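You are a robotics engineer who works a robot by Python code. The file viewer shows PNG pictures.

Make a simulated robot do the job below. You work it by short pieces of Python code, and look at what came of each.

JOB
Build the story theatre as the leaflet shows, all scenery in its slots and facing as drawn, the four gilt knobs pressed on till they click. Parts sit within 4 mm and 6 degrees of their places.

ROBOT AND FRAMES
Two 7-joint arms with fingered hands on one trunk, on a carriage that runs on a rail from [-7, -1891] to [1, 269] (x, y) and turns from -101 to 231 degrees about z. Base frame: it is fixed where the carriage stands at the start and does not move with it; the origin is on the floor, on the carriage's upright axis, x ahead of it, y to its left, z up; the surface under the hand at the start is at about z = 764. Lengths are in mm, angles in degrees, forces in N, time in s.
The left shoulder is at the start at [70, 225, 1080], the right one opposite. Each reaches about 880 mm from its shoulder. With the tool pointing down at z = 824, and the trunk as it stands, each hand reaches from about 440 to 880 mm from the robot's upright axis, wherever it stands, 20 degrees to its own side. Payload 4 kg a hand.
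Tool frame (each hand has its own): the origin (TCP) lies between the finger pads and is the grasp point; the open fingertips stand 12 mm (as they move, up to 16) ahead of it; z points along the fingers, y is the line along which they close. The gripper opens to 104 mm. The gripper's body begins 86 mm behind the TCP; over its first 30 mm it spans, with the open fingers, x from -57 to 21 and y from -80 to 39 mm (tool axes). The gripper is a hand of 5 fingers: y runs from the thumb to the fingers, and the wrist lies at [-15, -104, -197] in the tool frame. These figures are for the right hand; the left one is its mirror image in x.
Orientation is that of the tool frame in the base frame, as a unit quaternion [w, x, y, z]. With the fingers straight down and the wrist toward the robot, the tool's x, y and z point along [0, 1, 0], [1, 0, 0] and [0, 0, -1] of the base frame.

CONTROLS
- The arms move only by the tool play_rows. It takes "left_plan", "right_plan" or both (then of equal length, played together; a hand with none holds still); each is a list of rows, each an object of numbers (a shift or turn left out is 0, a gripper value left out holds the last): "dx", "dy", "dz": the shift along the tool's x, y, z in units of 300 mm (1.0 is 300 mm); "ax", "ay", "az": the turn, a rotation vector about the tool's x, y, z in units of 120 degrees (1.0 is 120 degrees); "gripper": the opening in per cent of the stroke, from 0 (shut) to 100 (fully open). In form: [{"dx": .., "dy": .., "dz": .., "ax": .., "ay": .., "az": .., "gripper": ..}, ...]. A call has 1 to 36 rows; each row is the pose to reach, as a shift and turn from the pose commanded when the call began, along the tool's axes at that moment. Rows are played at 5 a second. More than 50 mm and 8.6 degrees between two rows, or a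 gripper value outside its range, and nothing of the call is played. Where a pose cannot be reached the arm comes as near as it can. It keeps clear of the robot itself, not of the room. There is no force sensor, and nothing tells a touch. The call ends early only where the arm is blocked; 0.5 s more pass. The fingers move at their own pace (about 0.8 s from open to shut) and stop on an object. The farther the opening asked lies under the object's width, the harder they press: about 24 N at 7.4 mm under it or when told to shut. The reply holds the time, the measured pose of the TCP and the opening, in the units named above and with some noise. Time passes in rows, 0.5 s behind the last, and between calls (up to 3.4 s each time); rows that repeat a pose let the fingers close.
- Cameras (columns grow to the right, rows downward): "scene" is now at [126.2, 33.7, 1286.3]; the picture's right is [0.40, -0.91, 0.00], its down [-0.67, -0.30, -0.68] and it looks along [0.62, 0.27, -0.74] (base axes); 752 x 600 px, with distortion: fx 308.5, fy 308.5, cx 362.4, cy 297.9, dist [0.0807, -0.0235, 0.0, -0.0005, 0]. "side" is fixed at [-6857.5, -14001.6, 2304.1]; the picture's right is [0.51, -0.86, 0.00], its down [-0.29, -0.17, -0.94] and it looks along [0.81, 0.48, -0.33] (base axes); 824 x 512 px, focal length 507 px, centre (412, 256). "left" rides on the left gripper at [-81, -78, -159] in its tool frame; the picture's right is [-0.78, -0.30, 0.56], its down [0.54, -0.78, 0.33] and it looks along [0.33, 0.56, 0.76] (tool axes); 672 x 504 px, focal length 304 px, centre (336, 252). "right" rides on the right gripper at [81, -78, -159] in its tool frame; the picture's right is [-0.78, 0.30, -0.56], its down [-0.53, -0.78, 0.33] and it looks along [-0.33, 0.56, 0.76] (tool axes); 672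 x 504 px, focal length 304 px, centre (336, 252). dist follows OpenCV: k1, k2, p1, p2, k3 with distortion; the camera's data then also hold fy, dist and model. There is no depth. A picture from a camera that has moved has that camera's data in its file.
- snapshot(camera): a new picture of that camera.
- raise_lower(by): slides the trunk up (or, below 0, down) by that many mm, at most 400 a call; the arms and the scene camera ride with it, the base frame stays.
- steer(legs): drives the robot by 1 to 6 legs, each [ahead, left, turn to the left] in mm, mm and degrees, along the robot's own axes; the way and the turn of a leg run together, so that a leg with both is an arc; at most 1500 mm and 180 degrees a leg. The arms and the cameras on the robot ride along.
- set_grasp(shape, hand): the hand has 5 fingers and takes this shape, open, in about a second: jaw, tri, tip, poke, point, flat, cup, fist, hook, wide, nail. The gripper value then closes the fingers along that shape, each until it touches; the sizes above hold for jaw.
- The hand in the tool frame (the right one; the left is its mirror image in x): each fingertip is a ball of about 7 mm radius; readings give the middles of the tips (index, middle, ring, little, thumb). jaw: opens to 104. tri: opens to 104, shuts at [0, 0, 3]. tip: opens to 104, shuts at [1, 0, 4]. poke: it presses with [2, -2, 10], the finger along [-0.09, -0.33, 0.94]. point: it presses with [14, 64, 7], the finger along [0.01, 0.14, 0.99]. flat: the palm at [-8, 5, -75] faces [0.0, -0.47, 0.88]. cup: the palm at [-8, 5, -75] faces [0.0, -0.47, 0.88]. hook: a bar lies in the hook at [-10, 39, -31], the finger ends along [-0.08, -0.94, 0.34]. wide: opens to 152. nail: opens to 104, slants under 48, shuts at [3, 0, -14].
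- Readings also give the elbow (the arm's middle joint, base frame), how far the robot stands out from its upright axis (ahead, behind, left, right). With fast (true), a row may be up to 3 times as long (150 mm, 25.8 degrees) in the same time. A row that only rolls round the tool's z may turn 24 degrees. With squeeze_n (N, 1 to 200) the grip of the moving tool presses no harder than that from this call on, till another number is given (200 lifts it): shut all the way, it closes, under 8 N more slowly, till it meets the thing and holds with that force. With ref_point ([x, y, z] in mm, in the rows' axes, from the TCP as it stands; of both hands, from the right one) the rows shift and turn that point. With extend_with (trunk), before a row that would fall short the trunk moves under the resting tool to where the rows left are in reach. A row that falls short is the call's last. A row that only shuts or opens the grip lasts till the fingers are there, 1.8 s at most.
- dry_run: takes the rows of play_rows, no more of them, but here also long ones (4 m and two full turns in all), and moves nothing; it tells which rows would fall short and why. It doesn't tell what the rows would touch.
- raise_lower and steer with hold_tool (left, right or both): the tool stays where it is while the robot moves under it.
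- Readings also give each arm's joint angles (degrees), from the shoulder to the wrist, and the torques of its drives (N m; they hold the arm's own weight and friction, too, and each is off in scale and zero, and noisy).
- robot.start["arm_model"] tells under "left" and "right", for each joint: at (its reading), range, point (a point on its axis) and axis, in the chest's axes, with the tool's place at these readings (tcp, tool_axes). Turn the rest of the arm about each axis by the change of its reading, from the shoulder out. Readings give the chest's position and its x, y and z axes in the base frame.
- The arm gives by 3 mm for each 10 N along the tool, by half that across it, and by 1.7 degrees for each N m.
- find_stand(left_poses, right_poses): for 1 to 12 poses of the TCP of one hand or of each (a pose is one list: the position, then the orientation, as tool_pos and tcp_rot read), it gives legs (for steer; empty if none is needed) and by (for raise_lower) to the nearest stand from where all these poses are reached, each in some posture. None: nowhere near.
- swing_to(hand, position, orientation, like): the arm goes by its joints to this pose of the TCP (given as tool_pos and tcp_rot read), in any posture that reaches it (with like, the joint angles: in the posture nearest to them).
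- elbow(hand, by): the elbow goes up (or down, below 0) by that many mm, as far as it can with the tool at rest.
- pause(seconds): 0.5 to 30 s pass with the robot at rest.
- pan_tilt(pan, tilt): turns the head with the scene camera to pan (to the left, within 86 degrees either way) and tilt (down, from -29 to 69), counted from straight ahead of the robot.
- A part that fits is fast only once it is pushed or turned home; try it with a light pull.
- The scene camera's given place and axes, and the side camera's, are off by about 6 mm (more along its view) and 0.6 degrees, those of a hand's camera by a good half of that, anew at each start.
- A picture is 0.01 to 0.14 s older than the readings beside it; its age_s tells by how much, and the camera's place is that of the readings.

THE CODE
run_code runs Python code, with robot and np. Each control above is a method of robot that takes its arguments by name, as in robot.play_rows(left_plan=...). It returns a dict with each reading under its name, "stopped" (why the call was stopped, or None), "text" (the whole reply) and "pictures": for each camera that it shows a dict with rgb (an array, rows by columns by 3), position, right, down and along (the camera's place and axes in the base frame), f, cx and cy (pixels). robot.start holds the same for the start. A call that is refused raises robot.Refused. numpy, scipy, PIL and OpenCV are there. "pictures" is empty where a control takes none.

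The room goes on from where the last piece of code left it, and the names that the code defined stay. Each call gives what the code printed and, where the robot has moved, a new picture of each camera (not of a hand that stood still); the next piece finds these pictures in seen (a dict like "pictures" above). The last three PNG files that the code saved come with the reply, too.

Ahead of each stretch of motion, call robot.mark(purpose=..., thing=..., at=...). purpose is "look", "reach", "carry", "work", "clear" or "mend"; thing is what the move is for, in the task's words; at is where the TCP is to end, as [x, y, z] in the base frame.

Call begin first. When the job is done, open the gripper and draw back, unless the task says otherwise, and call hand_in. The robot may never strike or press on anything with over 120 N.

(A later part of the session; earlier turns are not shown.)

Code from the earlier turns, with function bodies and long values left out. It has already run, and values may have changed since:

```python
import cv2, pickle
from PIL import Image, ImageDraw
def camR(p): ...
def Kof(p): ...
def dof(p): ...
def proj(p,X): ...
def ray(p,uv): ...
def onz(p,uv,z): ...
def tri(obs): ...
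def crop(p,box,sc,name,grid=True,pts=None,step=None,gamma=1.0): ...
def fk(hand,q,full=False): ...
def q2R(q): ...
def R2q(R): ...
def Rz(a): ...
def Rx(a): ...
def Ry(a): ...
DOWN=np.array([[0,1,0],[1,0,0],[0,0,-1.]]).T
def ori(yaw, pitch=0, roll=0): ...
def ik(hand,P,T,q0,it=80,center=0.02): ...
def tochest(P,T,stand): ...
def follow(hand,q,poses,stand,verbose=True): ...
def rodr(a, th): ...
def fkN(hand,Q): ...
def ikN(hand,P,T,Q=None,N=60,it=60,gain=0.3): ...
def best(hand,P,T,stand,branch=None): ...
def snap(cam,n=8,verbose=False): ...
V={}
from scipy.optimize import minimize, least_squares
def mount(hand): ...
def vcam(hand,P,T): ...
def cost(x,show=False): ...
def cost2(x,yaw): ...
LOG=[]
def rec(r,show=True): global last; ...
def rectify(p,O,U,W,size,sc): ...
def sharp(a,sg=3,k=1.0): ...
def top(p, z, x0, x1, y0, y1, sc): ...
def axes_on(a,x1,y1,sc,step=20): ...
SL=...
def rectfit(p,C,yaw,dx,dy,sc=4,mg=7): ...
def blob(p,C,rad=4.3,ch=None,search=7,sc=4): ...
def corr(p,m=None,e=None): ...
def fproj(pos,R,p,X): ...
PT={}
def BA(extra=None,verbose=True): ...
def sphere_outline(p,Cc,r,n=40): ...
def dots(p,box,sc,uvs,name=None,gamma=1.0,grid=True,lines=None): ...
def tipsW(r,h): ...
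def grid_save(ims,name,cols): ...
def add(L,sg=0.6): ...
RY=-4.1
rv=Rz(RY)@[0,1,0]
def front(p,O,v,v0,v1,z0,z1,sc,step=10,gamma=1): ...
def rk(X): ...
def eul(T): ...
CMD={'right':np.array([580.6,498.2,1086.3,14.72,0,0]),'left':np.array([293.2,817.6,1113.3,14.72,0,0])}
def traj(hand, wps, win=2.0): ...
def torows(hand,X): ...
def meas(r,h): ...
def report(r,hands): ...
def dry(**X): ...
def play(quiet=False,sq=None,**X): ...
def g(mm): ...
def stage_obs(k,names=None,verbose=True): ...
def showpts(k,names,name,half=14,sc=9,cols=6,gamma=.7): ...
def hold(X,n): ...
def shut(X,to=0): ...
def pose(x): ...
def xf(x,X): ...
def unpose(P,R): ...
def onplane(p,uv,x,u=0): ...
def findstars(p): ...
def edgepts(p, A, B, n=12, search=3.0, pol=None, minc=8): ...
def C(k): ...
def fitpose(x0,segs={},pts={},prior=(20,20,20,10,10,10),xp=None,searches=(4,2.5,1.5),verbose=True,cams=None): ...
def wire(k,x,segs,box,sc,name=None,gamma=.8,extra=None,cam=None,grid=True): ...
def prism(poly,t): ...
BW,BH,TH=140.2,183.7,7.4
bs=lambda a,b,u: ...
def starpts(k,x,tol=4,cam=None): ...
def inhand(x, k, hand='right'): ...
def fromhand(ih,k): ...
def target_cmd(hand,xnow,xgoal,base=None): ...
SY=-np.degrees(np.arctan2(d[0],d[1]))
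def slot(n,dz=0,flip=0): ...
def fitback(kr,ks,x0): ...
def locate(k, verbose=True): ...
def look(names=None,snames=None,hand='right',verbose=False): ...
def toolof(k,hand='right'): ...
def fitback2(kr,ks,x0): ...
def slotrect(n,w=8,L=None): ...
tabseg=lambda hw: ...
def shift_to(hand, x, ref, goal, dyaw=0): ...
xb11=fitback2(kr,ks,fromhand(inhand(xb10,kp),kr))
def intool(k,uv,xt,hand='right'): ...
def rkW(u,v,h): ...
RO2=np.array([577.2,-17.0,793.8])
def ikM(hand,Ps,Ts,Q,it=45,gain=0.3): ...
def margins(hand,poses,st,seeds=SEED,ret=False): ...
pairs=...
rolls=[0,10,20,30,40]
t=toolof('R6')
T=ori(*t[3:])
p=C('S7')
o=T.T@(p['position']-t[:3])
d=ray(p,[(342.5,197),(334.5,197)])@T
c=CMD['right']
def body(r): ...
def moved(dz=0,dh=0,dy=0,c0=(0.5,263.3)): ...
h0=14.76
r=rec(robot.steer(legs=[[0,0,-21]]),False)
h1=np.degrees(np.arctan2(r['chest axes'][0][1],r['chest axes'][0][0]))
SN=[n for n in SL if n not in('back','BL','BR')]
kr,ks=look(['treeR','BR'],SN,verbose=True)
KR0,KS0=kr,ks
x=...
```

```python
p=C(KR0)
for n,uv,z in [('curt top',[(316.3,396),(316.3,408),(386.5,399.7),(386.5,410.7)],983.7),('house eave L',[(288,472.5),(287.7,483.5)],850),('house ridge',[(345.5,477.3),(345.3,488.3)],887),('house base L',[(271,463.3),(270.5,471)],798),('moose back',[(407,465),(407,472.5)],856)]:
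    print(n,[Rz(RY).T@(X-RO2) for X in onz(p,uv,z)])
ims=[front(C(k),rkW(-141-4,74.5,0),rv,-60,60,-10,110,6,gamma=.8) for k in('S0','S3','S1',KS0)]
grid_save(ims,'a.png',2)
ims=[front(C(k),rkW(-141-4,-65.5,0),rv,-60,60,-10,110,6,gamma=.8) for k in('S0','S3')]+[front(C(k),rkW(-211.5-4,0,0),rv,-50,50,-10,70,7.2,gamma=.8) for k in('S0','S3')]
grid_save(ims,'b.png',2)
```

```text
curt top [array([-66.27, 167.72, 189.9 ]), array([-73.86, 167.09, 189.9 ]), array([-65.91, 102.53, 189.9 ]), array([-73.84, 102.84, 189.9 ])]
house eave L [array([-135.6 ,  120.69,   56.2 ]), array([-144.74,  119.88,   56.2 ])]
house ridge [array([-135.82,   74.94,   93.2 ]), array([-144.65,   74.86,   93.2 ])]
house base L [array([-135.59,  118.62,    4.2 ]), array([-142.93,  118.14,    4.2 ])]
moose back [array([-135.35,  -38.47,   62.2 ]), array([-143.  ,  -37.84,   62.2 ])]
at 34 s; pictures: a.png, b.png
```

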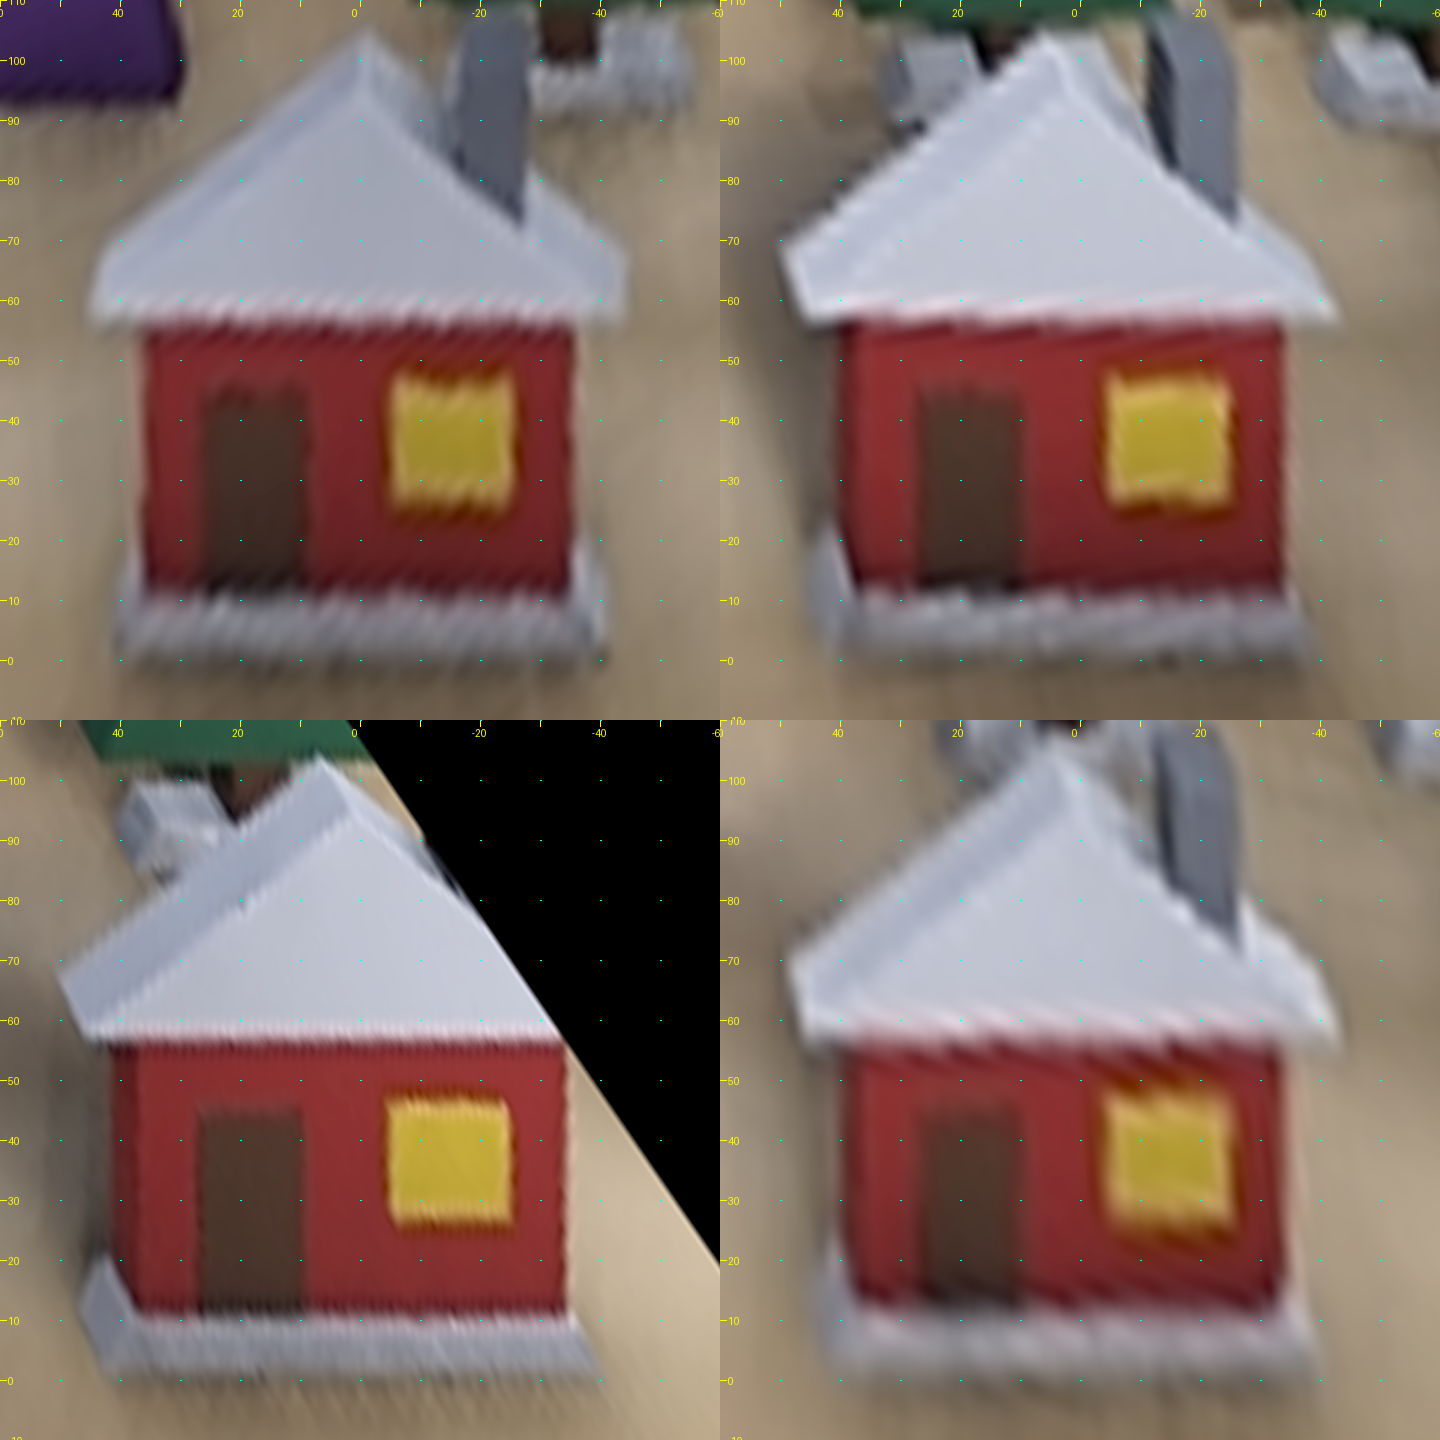

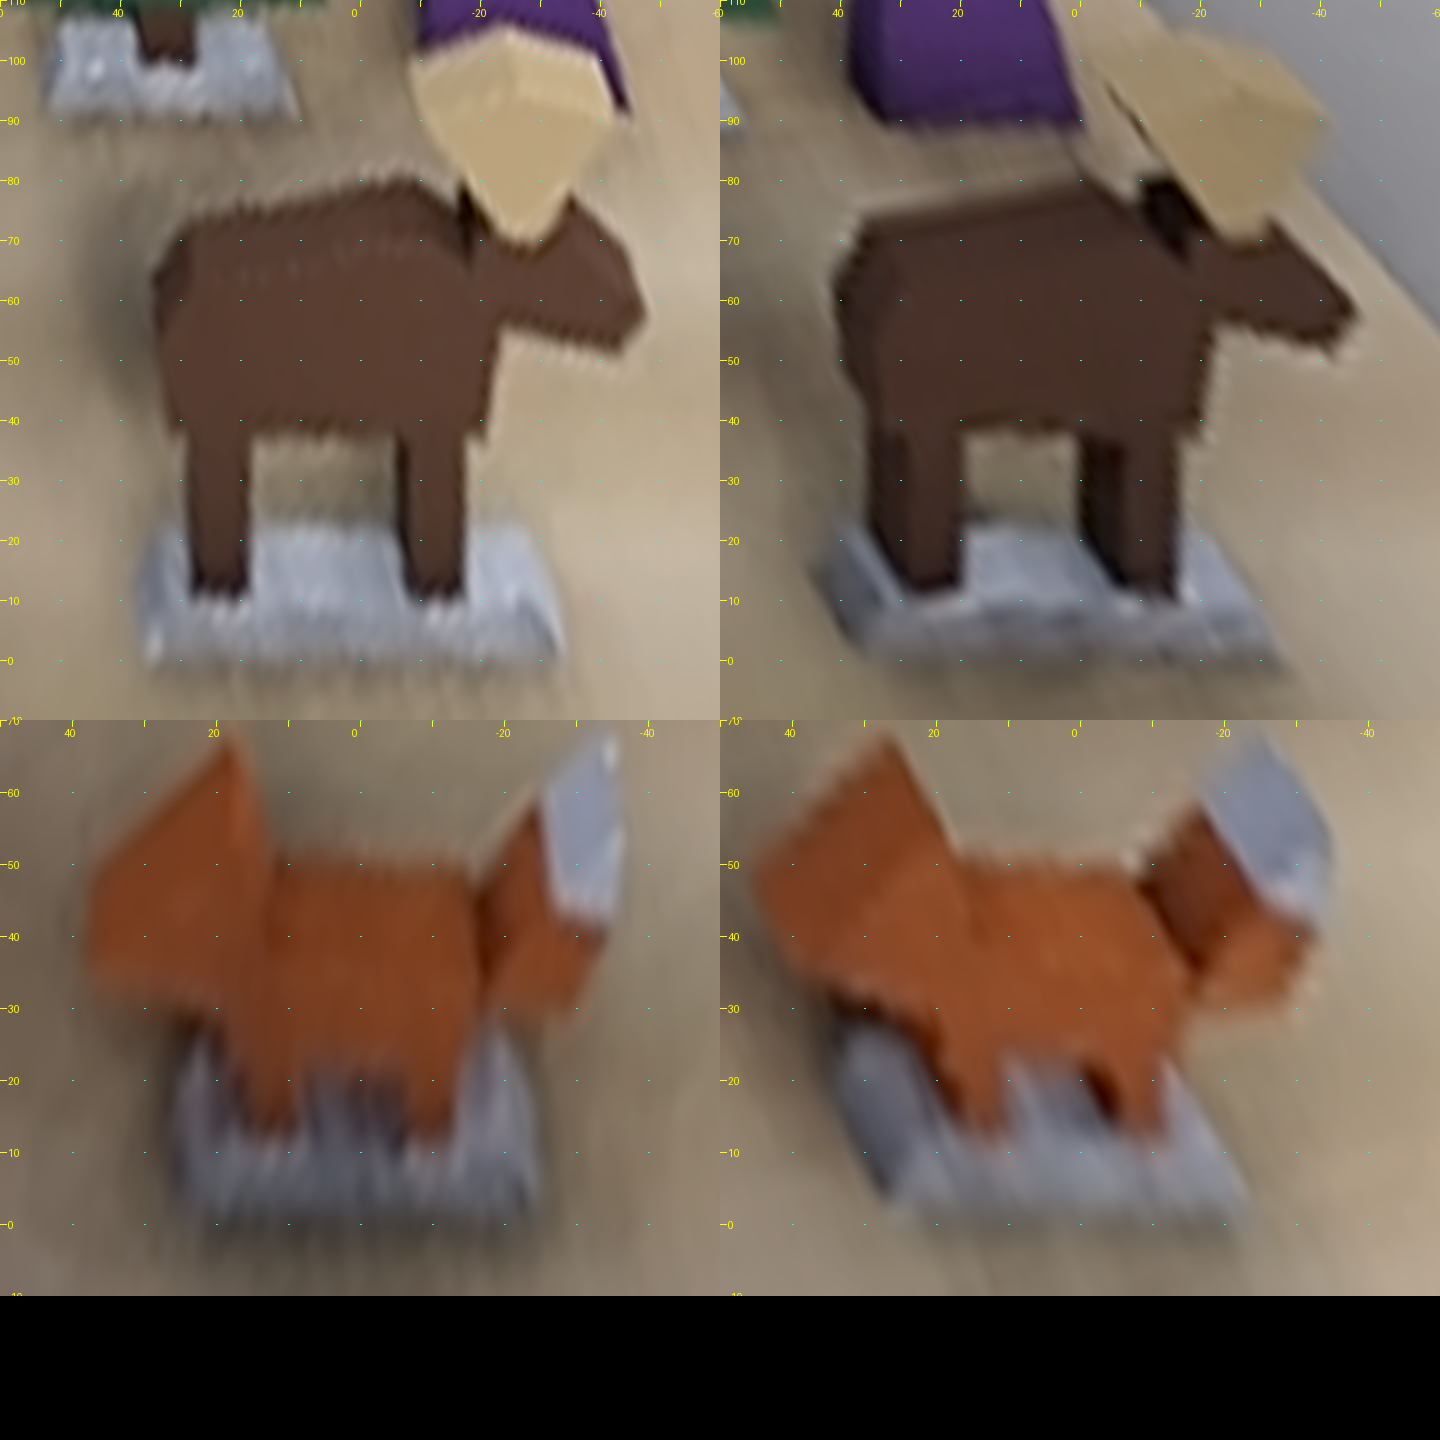

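```python
def sym(h): return [(v,z) for v,z in h]+[(-v,z) for v,z in h[::-1] if v!=0]
MOD={
'house':dict(parts=[(sym([(40,0),(36,9.5)]),7.6,'w'),(sym([(35.5,9.5),(35.5,55.5)]),7.6,'r'),(sym([(44.5,55.5),(0,92)]),8.8,'w'),([(-16,78),(-16,95),(-27,95),(-27,70)],7.6,'k')],
   paint=[((-5.8,25),(-25.8,25)),((-25.8,25),(-25.8,45.5)),((-25.8,45.5),(-5.8,45.5)),((-5.8,45.5),(-5.8,25)),((35,9.5),(-35,9.5)),((35,55),(-35,55)),((25.8,11),(25.8,43)),((8.8,11),(8.8,43)),((8.8,43),(25.8,43))]),
'tree':dict(parts=[(sym([(25.5,0),(22,9.5)]),7.6,'w'),(sym([(6,9.5),(6,22)]),7.6,'b'),(sym([(32.5,21.5),(14,61.5)]),7.6,'g'),(sym([(25.5,61),(10.5,99)]),7.6,'g'),(sym([(18,98.5),(0,140)]),7.6,'g')],paint=[]),
'moose':dict(parts=[(sym([(34,0),(30,9.5)]),7.6,'w'),([(27.5,9.5),(27.5,37),(18,37),(18,9.5)],7.6,'b'),([(-7.5,9.5),(-7.5,37),(-17.5,37),(-17.5,9.5)],7.6,'b'),([(31,36),(33,52),(28,63),(-8,69),(-18,62),(-23,53),(-20,36)],7.6,'b'),([(-18,55),(-18,66),(-35,66),(-47,56),(-43,50)],7.6,'b'),([(-26,68),(-11,90),(-25,95),(-42,89),(-30,68)],8.6,'t')],paint=[((27,9.5),(18.5,9.5)),((-8,9.5),(-17,9.5))]),
'fox':dict(parts=[(sym([(25.5,0),(22,9.5)]),7.6,'w'),([(16,9.5),(16,21),(10,21),(10,9.5)],7.6,'o'),([(-7,9.5),(-7,21),(-13,21),(-13,9.5)],7.6,'o'),([(18,20),(20,32),(12,34),(-16,33),(-15,20)],7.6,'o'),([(38,32),(19,50),(13,34),(20,28)],7.6,'o'),([(-16,30),(-26,41),(-34,39),(-29,27)],7.6,'o'),([(-26,41),(-34,52),(-36,39)],8.2,'w')],paint=[]),
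'curt':dict(parts=[([(20.8,0),(20.8,64),(-4,64),(-20.8,0)],7.6,'p'),([(20.8,64),(20.8,75),(-5,75),(-5,64)],8,'y'),([(20.8,75),(20.8,189),(-43.5,189),(-33,127),(-4,75)],7.6,'p')],paint=[((20,63.5),(-4,63.5)),((20,74.5),(-4,74.5))]),
}
def cls_ok(c,k):
    r_,g_,b_=c[...,0]+1,c[...,1]+1,c[...,2]+1
    return {'w':(b_>r_*0.98)&(g_>r_*.93)&(r_>70),'r':(r_>1.7*g_)&(r_>1.6*b_),'g':(g_>1.2*r_)&(g_>=b_*.95),'b':(r_>1.1*g_)&(r_>1.15*b_)&(r_<125),'o':(r_>1.55*g_)&(g_>b_),'p':(b_>1.45*g_)&(r_>1.15*g_),'k':(b_>r_)&(r_<150),'y':(r_>1.3*b_),'t':(r_>1.15*b_),'n':(r_>1.08*b_),'c':(b_>1.5*r_)&(g_>1.4*r_),'x':r_>0}[k]
def handcaps(k_log,hand,tool=None):
    l=k_log;t=tool if tool is not None else meas(l,hand);T=ori(*t[3:]);tp=np.array(l[hand+'_fingertips']);m=np.array([1 if hand=='right' else -1,1,1])
    caps=[]
    for i,(x_,) in enumerate([(8,),(-9,)]):
        tip=tp[i];pip=np.array([x_*m[0],22+(tip[1]-7)*.72,-37]);caps+=[(tip,pip,9),(pip,np.array([x_,24,-88])*m,12)]
    tip=tp[4];a=np.array([1*m[0],tip[1]*.9-13,-20]);b=np.array([1*m[0],tip[1]*.55-24,-48]);caps+=[(tip,a,10),(a,b,12),(b,np.array([0,-38,-95])*m,19)]
    caps+=[(tp[2],np.array([-25,20,-40])*m,11),(tp[3],np.array([-39,20,-42])*m,11),(np.array([-25,20,-40])*m,np.array([-25,22,-85])*m,11),(np.array([-39,20,-42])*m,np.array([-42,15,-85])*m,11)]
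    caps+=[(np.array([0,12,-95])*m,np.array([-5,-70,-165])*m,27),(np.array([-35,8,-92])*m,np.array([-25,-70,-165])*m,27),(np.array([-15,-70,-160])*m,np.array([-15,-104,-197])*m,42)]
    return [(t[:3]+T@a,t[:3]+T@b,r_) for a,b,r_ in caps]
def occluded(p,X,caps):
    o=p['position'];out=np.zeros(len(X),bool);d=X-o;L=np.linalg.norm(d,axis=1);d=d/L[:,None]
    for a,b,r_ in caps:
        S=a+np.linspace(0,1,9)[:,None]*(b-a)-o;t=d@S.T;dist=np.sqrt(np.maximum((S**2).sum(1)[None]-t**2,0));out|=((dist<r_)&(t<L[:,None]+r_*.5)&(t>0)).any(1)
    return out
def model_samples(M,x,p,caps=(),others=(),step=4.0):
    P,R=pose(x);cl=(p['position']-P)@R;sgn=np.sign(cl[0]);hulls=[];out=[]
    for poly,t,c in M['parts']:
        hulls.append(cv2.convexHull(proj(p,xf(x,[(s_*t/2,*a) for a in poly for s_ in(-1,1)])).astype(np.float32)))
    oh=[cv2.convexHull(proj(p,xf(xo,[(s_*t/2,*a) for a in poly for s_ in(-1,1)])).astype(np.float32)) for Mo,xo in others for poly,t,c in Mo['parts']]
    segs=[]
    for pi,(poly,t,c) in enumerate(M['parts']):
        pl=np.array(poly,float);cen=pl.mean(0);vis=[]
        for i in range(len(pl)):
            a,b=pl[i],pl[(i+1)%len(pl)];n=np.array([b[1]-a[1],a[0]-b[0]]);n*=np.sign(n@(a-cen));v_=(cl[1:]-a)@n>0;vis.append(v_)
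            u=(-sgn if v_ else sgn)*t/2;segs.append((np.r_[u,a],np.r_[u,b],c,pi))
        for i in range(len(pl)):
            if vis[i]!=vis[i-1]:segs.append((np.r_[-t/2,pl[i]],np.r_[t/2,pl[i]],c,pi))
    for a,b in M['paint']:segs.append((np.r_[sgn*3.9,a],np.r_[sgn*3.9,b],None,-1))
    for si,(A,B,c,pi) in enumerate(segs):
        e=proj(p,xf(x,[A,B]));L=np.linalg.norm(e[1]-e[0])
        if L<4.5:continue
        n=max(1,int((L-3)/step));t=(1.5+(np.arange(n)+.5)*(L-3)/n)/L;X=A+t[:,None]*(B-A);Xw=xf(x,X);uv=proj(p,Xw)
        tg=proj(p,xf(x,X+(B-A)*1e-3))-uv;tg/=np.linalg.norm(tg,axis=1,keepdims=True);nr=np.c_[tg[:,1],-tg[:,0]]
        if pi>=0:nr*=np.sign(nr[0]@(uv[0]-hulls[pi][:,0].mean(0)))
        oc=occluded(p,Xw,caps)
        for i in range(n):
            if oc[i] or not(3<uv[i,0]<p['rgb'].shape[1]-4 and 3<uv[i,1]<p['rgb'].shape[0]-4):continue
            q=tuple(map(float,uv[i]+nr[i]*1.2))
            if pi>=0 and any(cv2.pointPolygonTest(h,q,True)>-1.0 for j,h in enumerate(hulls) if j!=pi):continue
            if any(cv2.pointPolygonTest(h,tuple(map(float,uv[i])),True)>-2.0 for h in oh):continue
            out.append((X[i],uv[i],nr[i],tg[i],(L-3)/n,c,si))
    return out
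def measure_edges(p,S,search):
    im=p['rgb'].astype(np.float32);sv=np.arange(-search-2.5,search+2.51,.25);res=[]
    for X,uv,nr,tg,L,c,si in S:
        pts=uv+sv[:,None,None]*nr+np.linspace(-L/2,L/2,5)[None,:,None]*tg
        pr=cv2.remap(im,pts[...,0].astype(np.float32),pts[...,1].astype(np.float32),cv2.INTER_CUBIC).mean(1)
        gm=np.linalg.norm(pr[4:]-pr[:-4],axis=1);sx=sv[2:-2];sc=gm*(np.abs(sx)<=search)*(1-0.3*(sx/search)**2)
        if c is not None:
            ok=cls_ok(pr,c);idx=np.arange(len(sx))+2;sc=sc*(ok[np.clip(idx-5,0,len(ok)-1)]|ok[np.clip(idx-7,0,len(ok)-1)])
            if c not in 'ntx':sc=sc*(1-0.7*ok[np.clip(idx+7,0,len(ok)-1)])
        j=sc.argmax()
        if sc[j]<10 or j==0 or j==len(gm)-1 or gm[j]<max(gm[j-1],gm[j+1])*.93:continue
        w=np.maximum(gm-0.6*gm[j],0)*(np.abs(sx-sx[j])<=1.26);res.append((X,uv+nr*(w*sx).sum()/w.sum(),nr,si,gm[j]))
    return res
def fitmodel(M,x0,keys,caps=(),others={},prior=(3,3,3,3,3,3),searches=(4,2.5,1.5,1.5),verbose=True,xp=None,pts={}):
    x=np.array(x0,float);xp=x.copy() if xp is None else xp;cams={k:C(k) for k in keys}
    for se in searches:
        D={}
        for k in keys:
            m=measure_edges(cams[k],model_samples(M,x,cams[k],caps,others.get(k,())),se*(0.7 if k[0]=='S' and se>2 else 1))
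            if m:
                si=np.array([a[3] for a in m]);cn=np.array([(si==a).sum() for a in si])
                D[k]=(np.array([a[0] for a in m]),np.array([a[1] for a in m]),np.array([a[2] for a in m]),0.3*np.sqrt(np.maximum(1,cn/2.5)))
        def f(x):
            o=[((fproj(cams[k]['position'],RC[k],cams[k],xf(x,X))-uv)*nr).sum(1)/sg for k,(X,uv,nr,sg) in D.items()]
            o+=[((proj(cams[k],xf(x,X))-uv)/sg).ravel() for k,(X,uv,sg) in pts.items()]
            return np.concatenate(o+[(x-xp)/np.array(prior)])
        RC={k:camR(cams[k]) for k in keys}
        r=least_squares(f,x,loss='soft_l1',f_scale=1.0);x=r.x
    fitmodel.D=D;fitmodel.score=sum(np.sum(np.abs(((proj(cams[k],xf(x,X))-uv)*nr).sum(1))<0.6) for k,(X,uv,nr,sg) in D.items())
    if verbose:
        print(' ',{k:(len(X),float(np.median(np.abs(((proj(cams[k],xf(x,X))-uv)*nr).sum(1))).round(2))) for k,(X,uv,nr,sg) in D.items()},'\n  pose',x,'sd',np.sqrt(np.diag(np.linalg.inv(r.jac.T@r.jac))))
    return x
def showfit(M,x,keys,name,extra=None,size=520,gamma=.75,pad=12,cols=None):
    ims=[]
    for k in keys:
        p=C(k);allp=proj(p,xf(x,[(0,*a) for poly,t,c in M['parts'] for a in poly]+[(0,0,-22)]));lo=allp.min(0)-pad;hi=allp.max(0)+pad;c=(lo+hi)/2;h=int(max(hi-lo)/2)+1;box=(int(c[0])-h,int(c[1])-h,int(c[0])+h,int(c[1])+h)
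        sg=np.sign(((p['position']-x[:3])@pose(x)[1])[0])
        ls=[(proj(p,xf(x,[(sg*t/2,*a) for a in poly+poly[:1]])),(0,255,0)) for poly,t,c in M['parts']]+[(proj(p,e),(255,60,60)) for e in(extra or [])]
        im=dots(V[k],box,size/(2*h),[],gamma=gamma,lines=ls);d=ImageDraw.Draw(im)
        if k in fitmodel.D:
            for u,v in fitmodel.D[k][1]:
                X=(u-box[0]+.5)*size/(2*h);Y=(v-box[1]+.5)*size/(2*h);d.ellipse([X-1.5,Y-1.5,X+1.5,Y+1.5],fill=(255,0,255))
        ims.append(im)
    grid_save(ims,name,cols or min(3,len(ims)))
RK={}
def rkpose(u,v): return np.r_[rkW(u,v,0),RY,0,0]
pr=(2,2,1,.5,.5,.5)
RK['house']=fitmodel(MOD['house'],rkpose(-140,75.2),['S0','S1','S3',KS0,KR0,'R2'],prior=pr);showfit(MOD['house'],RK['house'],['S0','S1','S3',KS0,KR0,'R2'],'a.png')
RK['moose']=fitmodel(MOD['moose'],rkpose(-140,-65.5),['S0','S3',KS0,KR0],prior=pr);showfit(MOD['moose'],RK['moose'],['S0','S3',KR0],'b.png')
RK['fox']=fitmodel(MOD['fox'],rkpose(-210,0),['S0','S3',KS0],prior=pr)
RK['tree1']=fitmodel(MOD['tree'],rkpose(-70,44.5),['S0','S3',KS0,'R2','R0'],prior=pr,others={k:[(MOD['house'],RK['house'])] for k in('S0','S3',KS0)})
RK['tree2']=fitmodel(MOD['tree'],rkpose(-70,-44.5),['S0','S3',KS0,'R2'],prior=pr);showfit(MOD['tree'],RK['tree2'],['S0','S3','R2'],'c.png')
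RK['curt1']=fitmodel(MOD['curt'],rkpose(-70,146),['S0','S1','S3',KS0,KR0,'R0'],prior=pr)
RK['curt2']=fitmodel(MOD['curt'],rkpose(-70,-118),['S0','S3',KS0,'R2'],prior=pr,others={'S0':[(MOD['moose'],RK['moose'])]})
for n in RK:print(n,Rz(RY).T@(RK[n][:3]-RO2))
```

```text
{'S0': (56, 0.16), 'S1': (121, 0.21), 'S3': (61, 0.19), 'S_16': (41, 0.1), 'R_16': (56, 0.36), 'R2': (75, 0.47)} 
  pose [443.04  68.12 793.79  -4.07   0.06   0.62] sd [0.08 0.13 0.1  0.1  0.1  0.17]
  {'S0': (43, 0.21), 'S3': (41, 0.15), 'S_16': (19, 0.12), 'R_16': (32, 0.16)} 
  pose [432.55 -73.06 793.59  -4.37   0.21  -0.22] sd [0.13 0.3  0.16 0.16 0.14 0.27]
  {'S0': (22, 0.21), 'S3': (26, 0.25), 'S_16': (12, 0.12)} 
  pose [367.13  -3.14 794.57  -4.32   0.63   0.12] sd [0.42 0.43 0.77 0.34 0.4  0.47]
  {'S0': (22, 0.15), 'S3': (23, 0.13), 'S_16': (14, 0.16), 'R2': (38, 0.31), 'R0': (26, 0.47)} 
  pose [510.54  33.43 794.72  -4.21   0.17   0.2 ] sd [0.11 0.18 0.23 0.18 0.08 0.13]
  {'S0': (29, 0.24), 'S3': (36, 0.12), 'S_16': (19, 0.18), 'R2': (28, 0.22)} 
  pose [503.97 -56.34 794.52  -4.72   0.28   0.47] sd [0.17 0.22 0.22 0.22 0.11 0.15]
  {'S0': (48, 0.24), 'S1': (80, 0.34), 'S3': (53, 0.24), 'S_16': (40, 0.18), 'R_16': (68, 0.31), 'R0': (48, 0.34)} 
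  pose [517.57 134.25 794.8   -4.29   0.03  -0.07] sd [0.11 0.14 0.12 0.13 0.05 0.07]
  {'S0': (64, 0.3), 'S3': (76, 0.29), 'S_16': (41, 0.16), 'R2': (65, 0.21)} 
  pose [ 499.27 -130.3   793.96   -3.95   -0.11   -0.11] sd [0.15 0.22 0.16 0.16 0.07 0.11]
house [-139.9    75.31   -0.01]
moose [-140.27  -66.25   -0.21]
fox [-210.52   -1.2     0.77]
tree1 [-70.1   45.53   0.92]
tree2 [-70.23 -44.48   0.72]
curt1 [-70.29 146.6    1.  ]
curt2 [ -69.63 -118.58    0.16]
at 34 s; pictures: a.png, b.png, c.png
```

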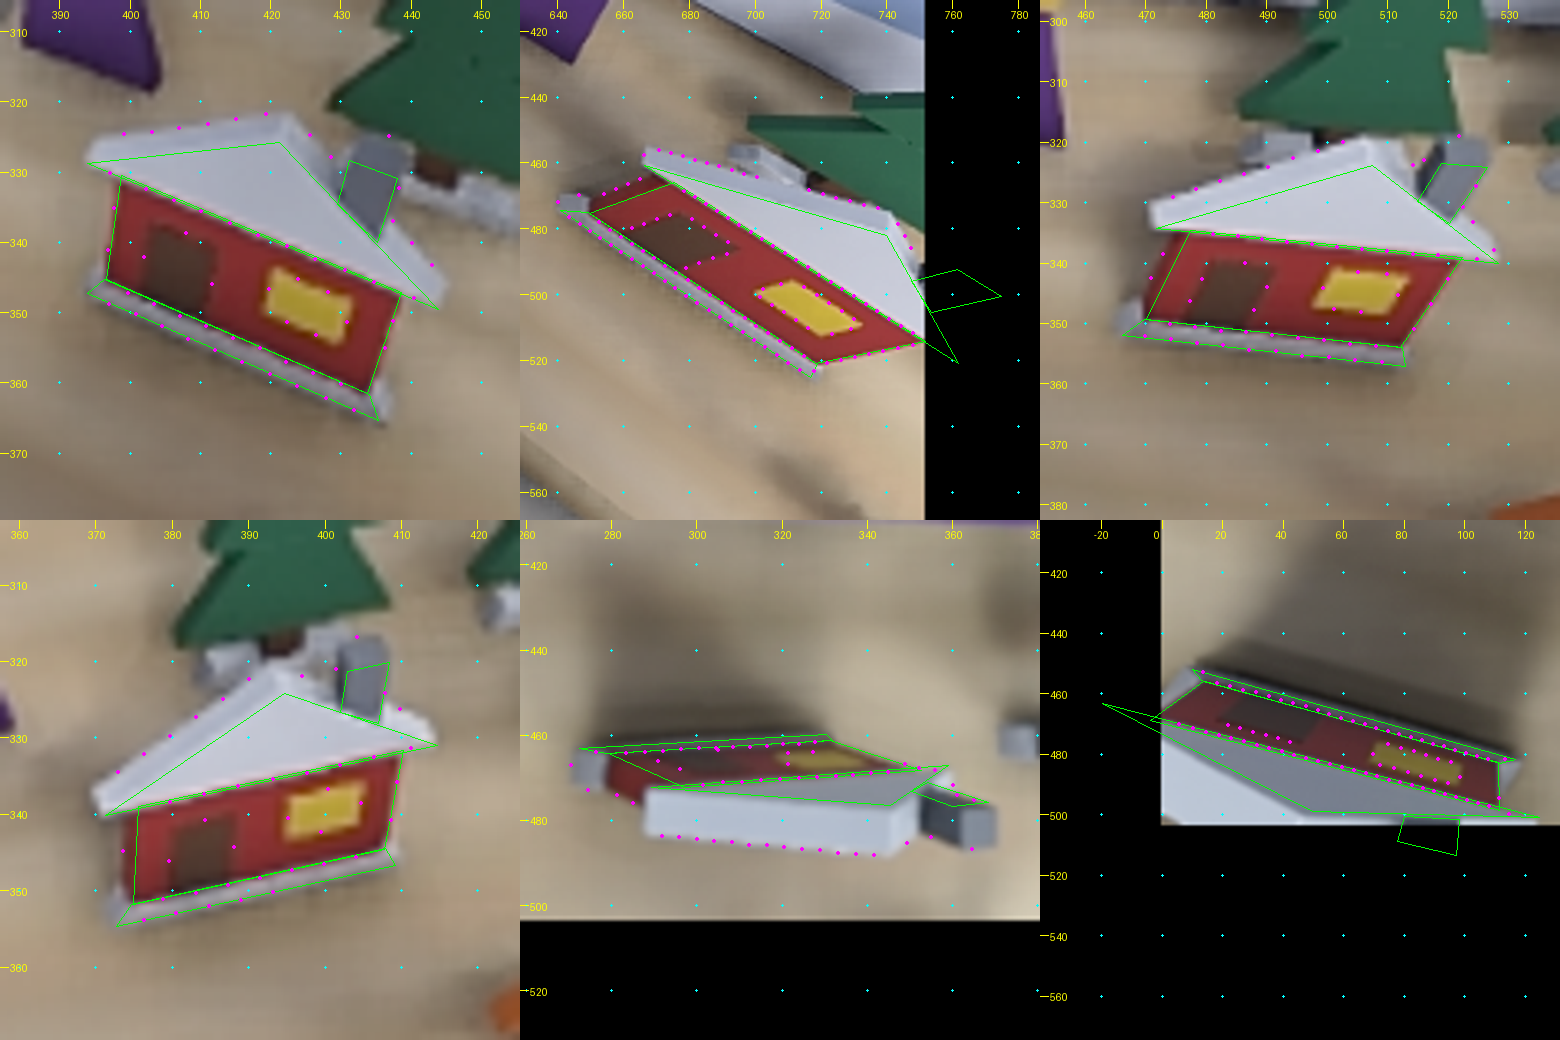

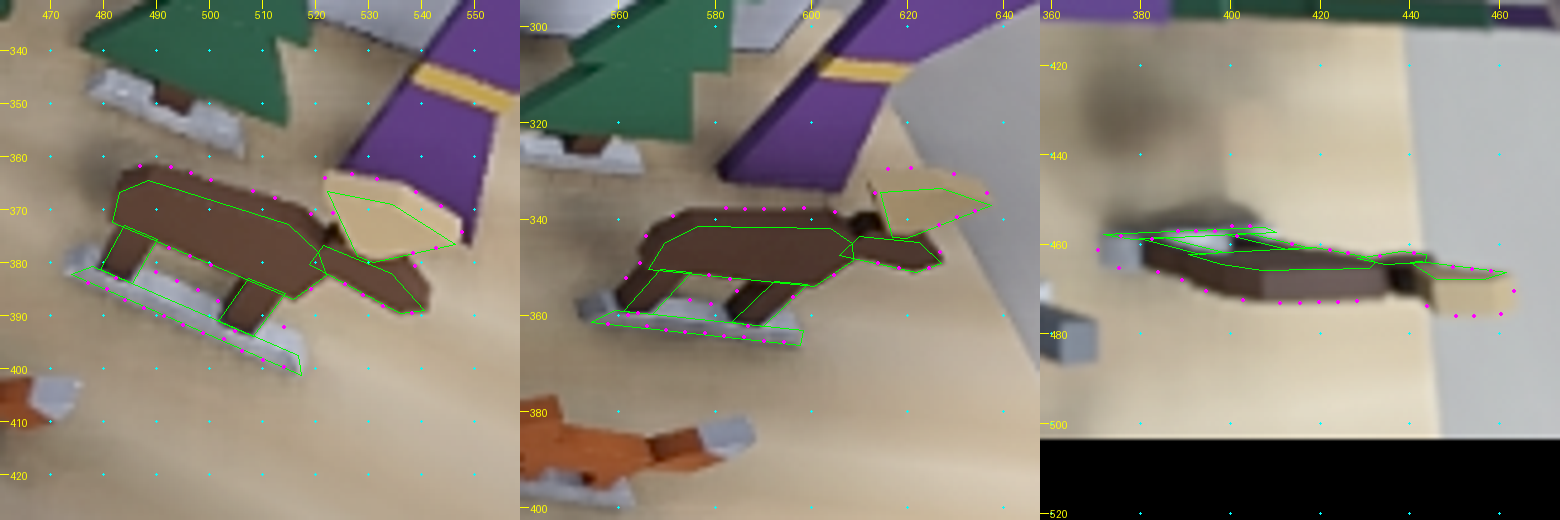

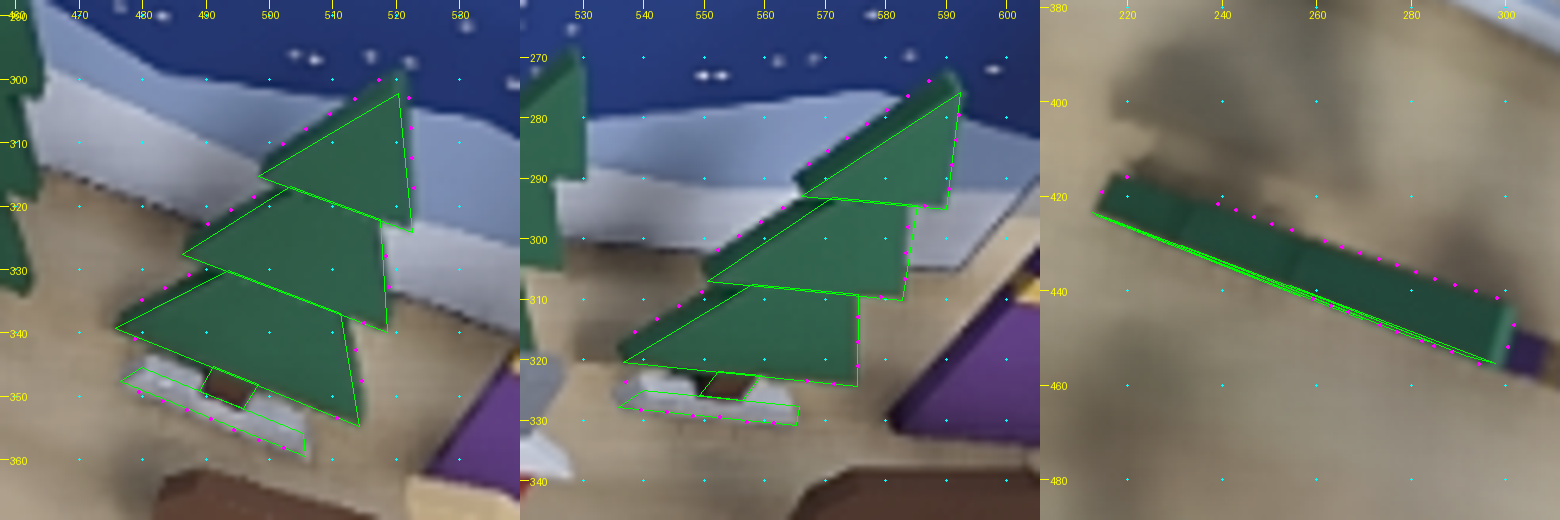

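```python
def oe(yaw,roll,pitch):
    # roll about the piece's normal first, then pitch about the rolled x
    e=eul(Rz(yaw)@DOWN@Ry(roll)@Rx(-pitch));e[0]=yaw+(e[0]-yaw+180)%360-180;return e
def box_part(v0,v1,z0,z1,t,c='x'): return ([(v0,z0),(v1,z0),(v1,z1),(v0,z1)],t,c)
MOD['back']=dict(parts=[box_part(-BW,BW,0,BH,TH)],paint=[])
MOD['postbox']=dict(parts=[box_part(-10,10,0,200,20),box_part(-4,4,200,237,8)],paint=[])
def cloud(M,x,st=5):
    o=[]
    for poly,t,c in M['parts']:
        pl=np.array(poly,np.float32);lo=pl.min(0);hi=pl.max(0)
        P2=[(v,z) for v in np.arange(lo[0],hi[0]+.1,st) for z in np.arange(lo[1],hi[1]+.1,st) if cv2.pointPolygonTest(pl,(float(v),float(z)),False)>=0]
        for i in range(len(pl)):P2+=list(np.linspace(pl[i],pl[i-1],int(np.linalg.norm(pl[i]-pl[i-1])/3)+2))
        o+=[(u,*a) for a in P2 for u in np.linspace(-t/2,t/2,max(2,int(t/st)+1))]
    return xf(x,o)
WORLD={'back':cloud(MOD['back'],xb11)}
for n in RK:WORLD[n]=cloud(MOD[n.rstrip('12')],RK[n])
for i in range(4):WORLD['post%d'%(i+1)]=cloud(MOD['postbox'],[681+11.3*i,94-58.5*i,792,11,0,0])
def tips_for(op,hand='right'):
    m=np.array([1 if hand=='right' else -1,1,1]);y=7+op/2
    return np.array([[8,y,4],[-9,y,4],[-25,-7,-57],[-36,-7,-63],[0,-y-1,3]])*m
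def clearance(hand,X,skip=(),verbose=True):
    res={}
    for i,x in enumerate(X):
        caps=handcaps({hand+'_fingertips':tips_for(x[6]*1.04,hand)},hand,x[:6]);T=ori(*x[3:6]);m=np.array([1 if hand=='right' else -1,1,1])
        caps.append((x[:3]+T@(np.array([81,-78,-165])*m),x[:3]+T@(np.array([20,-95,-190])*m),26))
        for n,W_ in WORLD.items():
            if n in skip or np.linalg.norm(W_.mean(0)-x[:3])>450:continue
            for j,(a,b,r_) in enumerate(caps):
                ab=b-a;t=np.clip((W_-a)@ab/(ab@ab),0,1);d=np.linalg.norm(W_-a-t[:,None]*ab,axis=1).min()-r_
                if n not in res or d<res[n][0]:res[n]=(round(float(d),1),i,j)
    if verbose:print('clearance (mm,row,part):',{n:v for n,v in res.items() if v[0]<30})
    return res
def grasp_cmd(x,v,h,roll,pitch,dyaw=0): return np.r_[xf(x,(0,v,h))[0],oe(x[3]+dyaw,roll,pitch)]
up=lambda c,dz,dx=0,dy=0:np.array(c,float)+[dx,dy,dz,0,0,0]
gc=grasp_cmd(np.r_[RK['house'][:3],RY,0,0],2,75,20,5);print(gc)
mid=np.r_[455,125,1025,(CMD['right'][3:]+2*gc[3:])/3]
X=traj('right',[(mid,None,45),(up(gc,60),g(32),40),(up(gc,0),g(28),16)])
clearance('right',X);r=dry(right=X)
```

```text
[443.18  70.11 868.79  -5.81   4.7   20.07]
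clearance (mm,row,part): {'house': (6.5, 11, 7), 'tree1': (25.4, 9, 3), 'curt1': (26.7, 5, 0)}
12 rows: every row is in reach
right fingertips at the last pose, as now bent (base frame): [[469.0, 75.0, 870.0], [468.0, 60.0, 864.0], [428.0, 28.0, 911.0], [426.0, 15.0, 914.0], [417.0, 73.0, 864.0]]
at 34 s; pictures: scene, side
```

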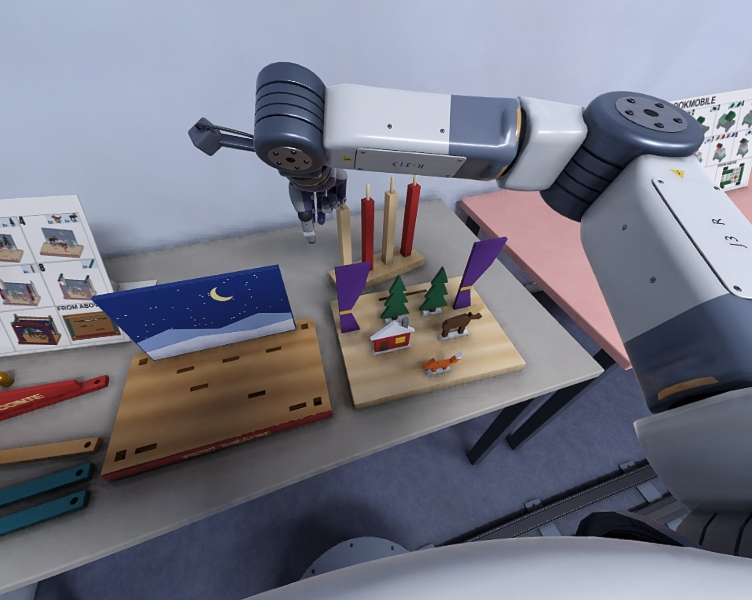

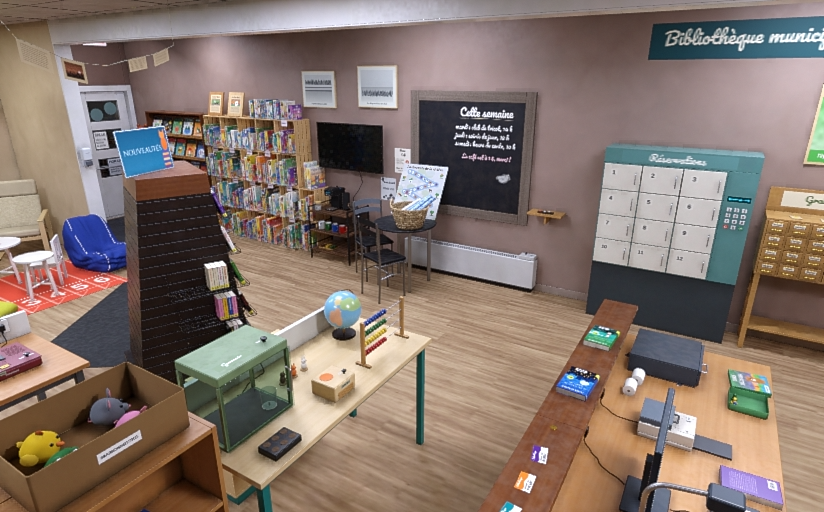

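```python
gc=up(gc,0,1.2)
X=traj('right',[(mid,None,45),(up(gc,60),g(32),40),(up(gc,0),g(26),16)])
r=play(right=shut(X),sq=8)
kr,ks=look(None,SN)
def caps_now(k,hand='right'): return handcaps(LOG[V[k]['log']],hand,toolof(k,hand))
xh=fitmodel(MOD['house'],RK['house'],[kr,ks],caps_now(kr));print('was',RK['house'],'tool',toolof(kr));showfit(MOD['house'],xh,[kr,ks],'a.png',size=700)
```

```text
right t 38.8 cmd [444.38  70.11 868.79  -5.81   4.7   20.07] 
  meas-cmd [-0.78 -2.21  1.11  0.13 -0.01 -0.18] open 4.8 q [68.1, 64.4, -89.4, 134.2, -150.1, 56.0, -88.7] 
  tq [9.54, 2.4, 6.34, 1.91, -0.72, -0.4, 0.06] chest z 1147.0 elbow [163.2, -275.9, 1086.2] 
  tips [[9.1, 6.8, 4.2], [-9.4, 8.3, 4.0], [-25.3, -7.4, -60.4], [-35.7, -8.4, -65.0], [0.8, -11.3, 2.5]]
S_17 e [ 0.08  0.27 -0.02  0.05 -0.    0.01] rms px 0.07
  {'R_17': (74, 0.2), 'S_17': (25, 0.34)} 
  pose [441.71  67.33 796.71  -2.8   -0.04   1.05] sd [0.36 0.33 0.9  0.31 0.2  0.39]
was [443.04  68.12 793.79  -4.07   0.06   0.62] tool [443.01  68.27 870.65  -5.72   4.74  19.94]
at 39 s; pictures: scene, right, side, a.png
```

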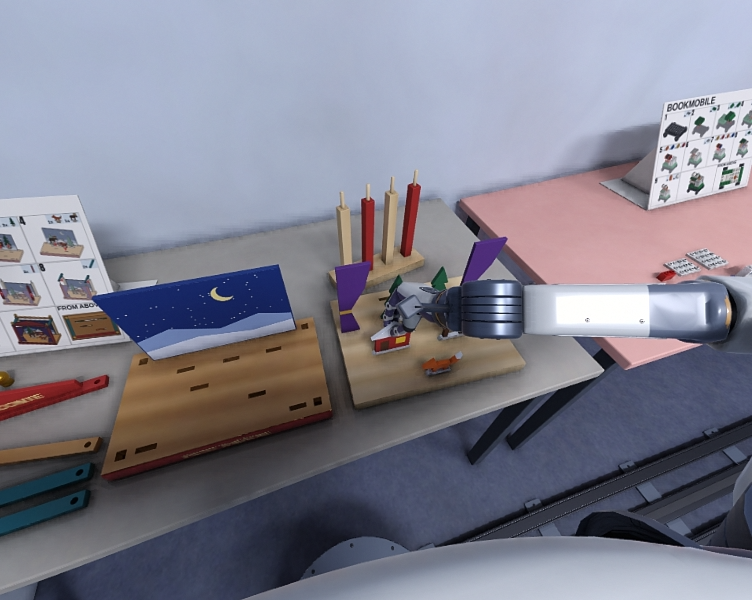

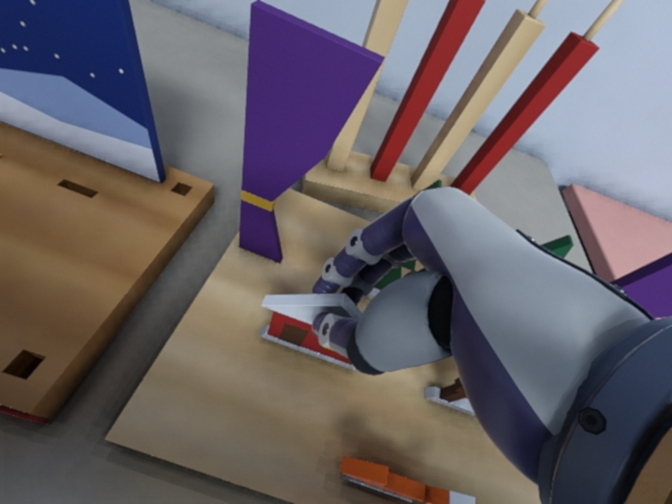

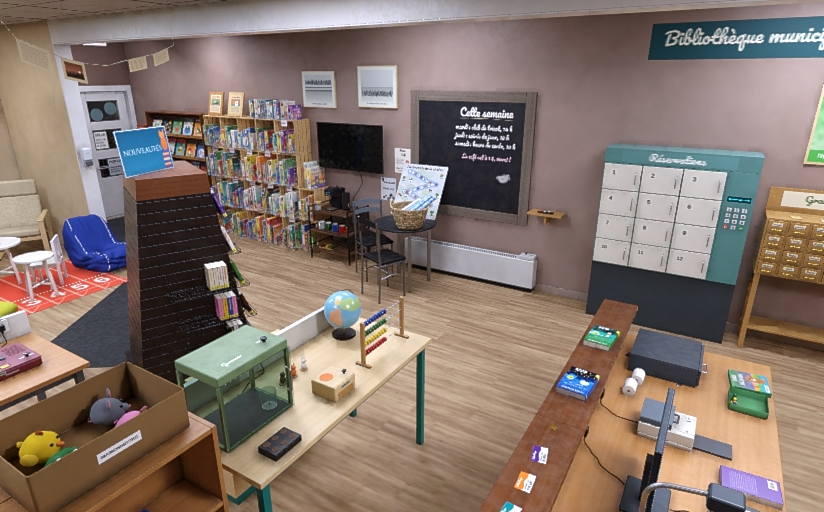

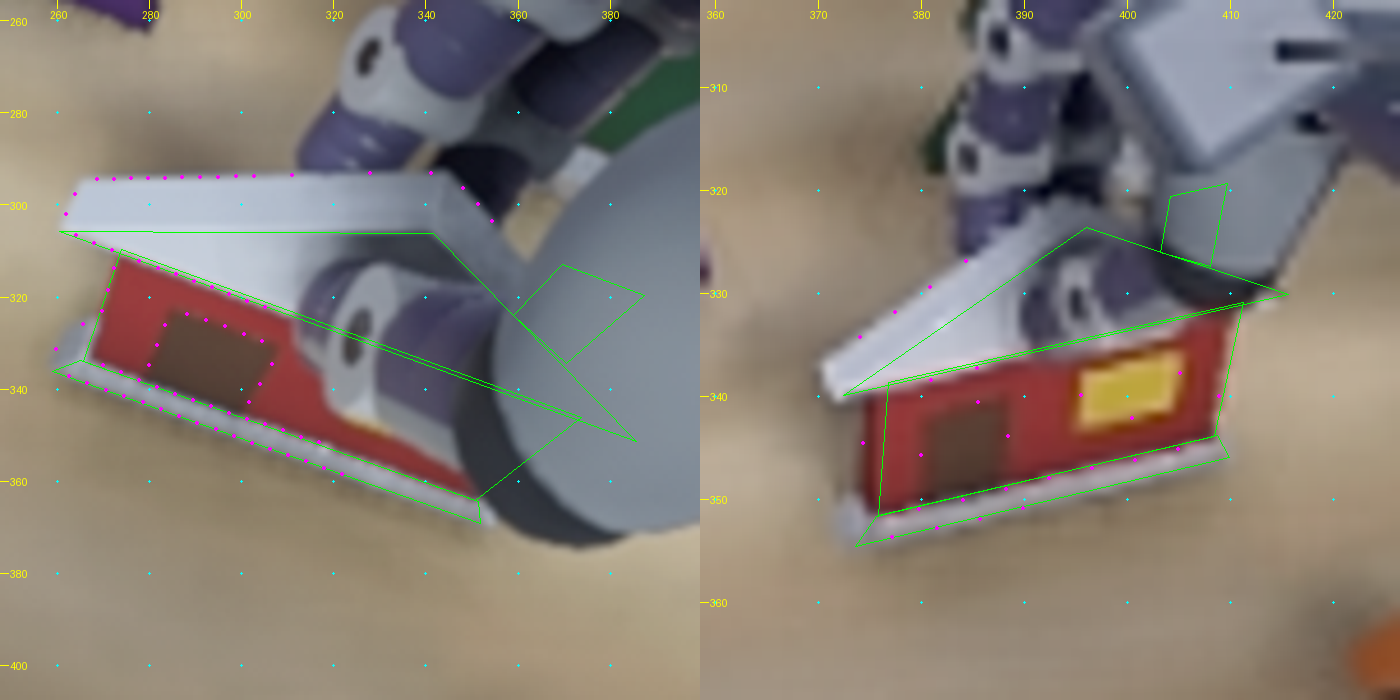

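```python
add(stage_obs(kr,['treeR','BR','FR']),0.2);locate(kr)
xh=fitmodel(MOD['house'],RK['house'],[kr,ks],caps_now(kr),prior=(1,1,.3,3,2,1));print('tool',toolof(kr))
TL_=16.5;HW=15
def tilted(n,h,inw,tilt,side=1,flip=0,hw=HW,du=0):
    # piece pose with the tab's low corner (side=+1: left) h above the slot, inw inside of its end
    S=slot(n);Rs=Rz(SY);R=Rs@Rx(-side*tilt)@Rz(flip);L=S[:3]+Rs@[du,side*(hw-inw),h]
    x=unpose(L-Rs@Rx(-side*tilt)@[0,side*hw,-TL_],R)
    if flip:x[3]=SY+flip+(x[3]-SY-flip+180)%360-180
    return x
robot.mark(purpose='carry',thing='house',at=[524,385,875])
WORLD.pop('house')
c=target_cmd('right',xh,tilted('house',5,1.5,6));print(c)
c0=CMD['right'].copy()
X=traj('right',[(up(c0,26),None,10),(up(c0,42),None,20),(np.r_[480,330,c[2]+22,c[3:]],None,42),(up(c,8,-6),None,20),(c,None,6)])
clearance('right',X);r=dry(right=X)
r=play(right=X)
kp=kr
kr,ks=look(['treeL','moose','fox'],[n for n in SN if n not in('house',)],verbose=False)
xh1=fitmodel(MOD['house'],fromhand(inhand(xh,kp),kr),[kr,ks],caps_now(kr));print('pred',fromhand(inhand(xh,kp),kr),'\ngoal',tilted('house',5,1.5,6),'tool',toolof(kr));showfit(MOD['house'],xh1,[kr,ks],'a.png',size=700,extra=[slotrect('house')])
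```

```text
R_17 BR [ 1.2  -0.41] 14.1 14.2
R_17 treeR [ 0.82 -0.13] 8.3 30.6
R_17 e [-0.29  0.4  -0.37  0.01  0.05  0.03] rms px 0.14
  {'R_17': (72, 0.26), 'S_17': (26, 0.17)} 
  pose [441.63  67.88 795.53  -2.59   0.07   1.13] sd [0.33 0.29 0.82 0.29 0.21 0.36]
tool [442.6   68.76 870.21  -5.69   4.69  19.95]
[527.28 394.78 893.41  -5.95   5.13  12.93]
clearance (mm,row,part): {'back': (5.0, 17, 1), 'curt1': (28.0, 6, 3)}
18 rows: every row is in reach
right fingertips at the last pose, as now bent (base frame): [[534.0, 403.0, 891.0], [534.0, 385.0, 887.0], [511.0, 358.0, 945.0], [508.0, 346.0, 948.0], [516.0, 396.0, 889.0]]
right t 42.7 cmd [527.28 394.78 893.41  -5.95   5.13  12.93] 
  meas-cmd [-0.58 -1.68  0.19  0.3   0.04 -0.06] open 4.2 q [77.9, -1.6, -91.1, 94.1, -145.5, 83.3, -78.4] 
  tq [14.86, -0.71, 7.09, 1.39, -1.14, -0.2, 0.05] chest z 1146.7 elbow [377.4, 28.4, 1076.4] 
  tips [[7.9, 7.0, 3.6], [-9.4, 8.3, 4.0], [-25.2, -4.3, -65.6], [-36.8, -5.4, -71.4], [0.8, -11.3, 2.5]]
R_18 e [ 0.64  0.19 -0.41  0.01 -0.03  0.05] rms px 0.43
S_18 e [ 0.13  0.31 -0.12  0.05 -0.01  0.  ] rms px 0.05
  {'R_18': (65, 0.2), 'S_18': (34, 0.16)} 
  pose [525.16 383.62 817.94  -4.81  -0.32  -7.1 ] sd [0.27 0.3  0.59 0.33 0.2  0.4 ]
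pred [525.06 384.09 818.78  -3.05   0.01  -5.87] 
goal [524.06 383.53 821.01  -3.34   0.    -6.  ] tool [526.44 394.04 892.79  -5.55   5.08  12.93]
at 43 s; pictures: scene, right, side, a.png
```

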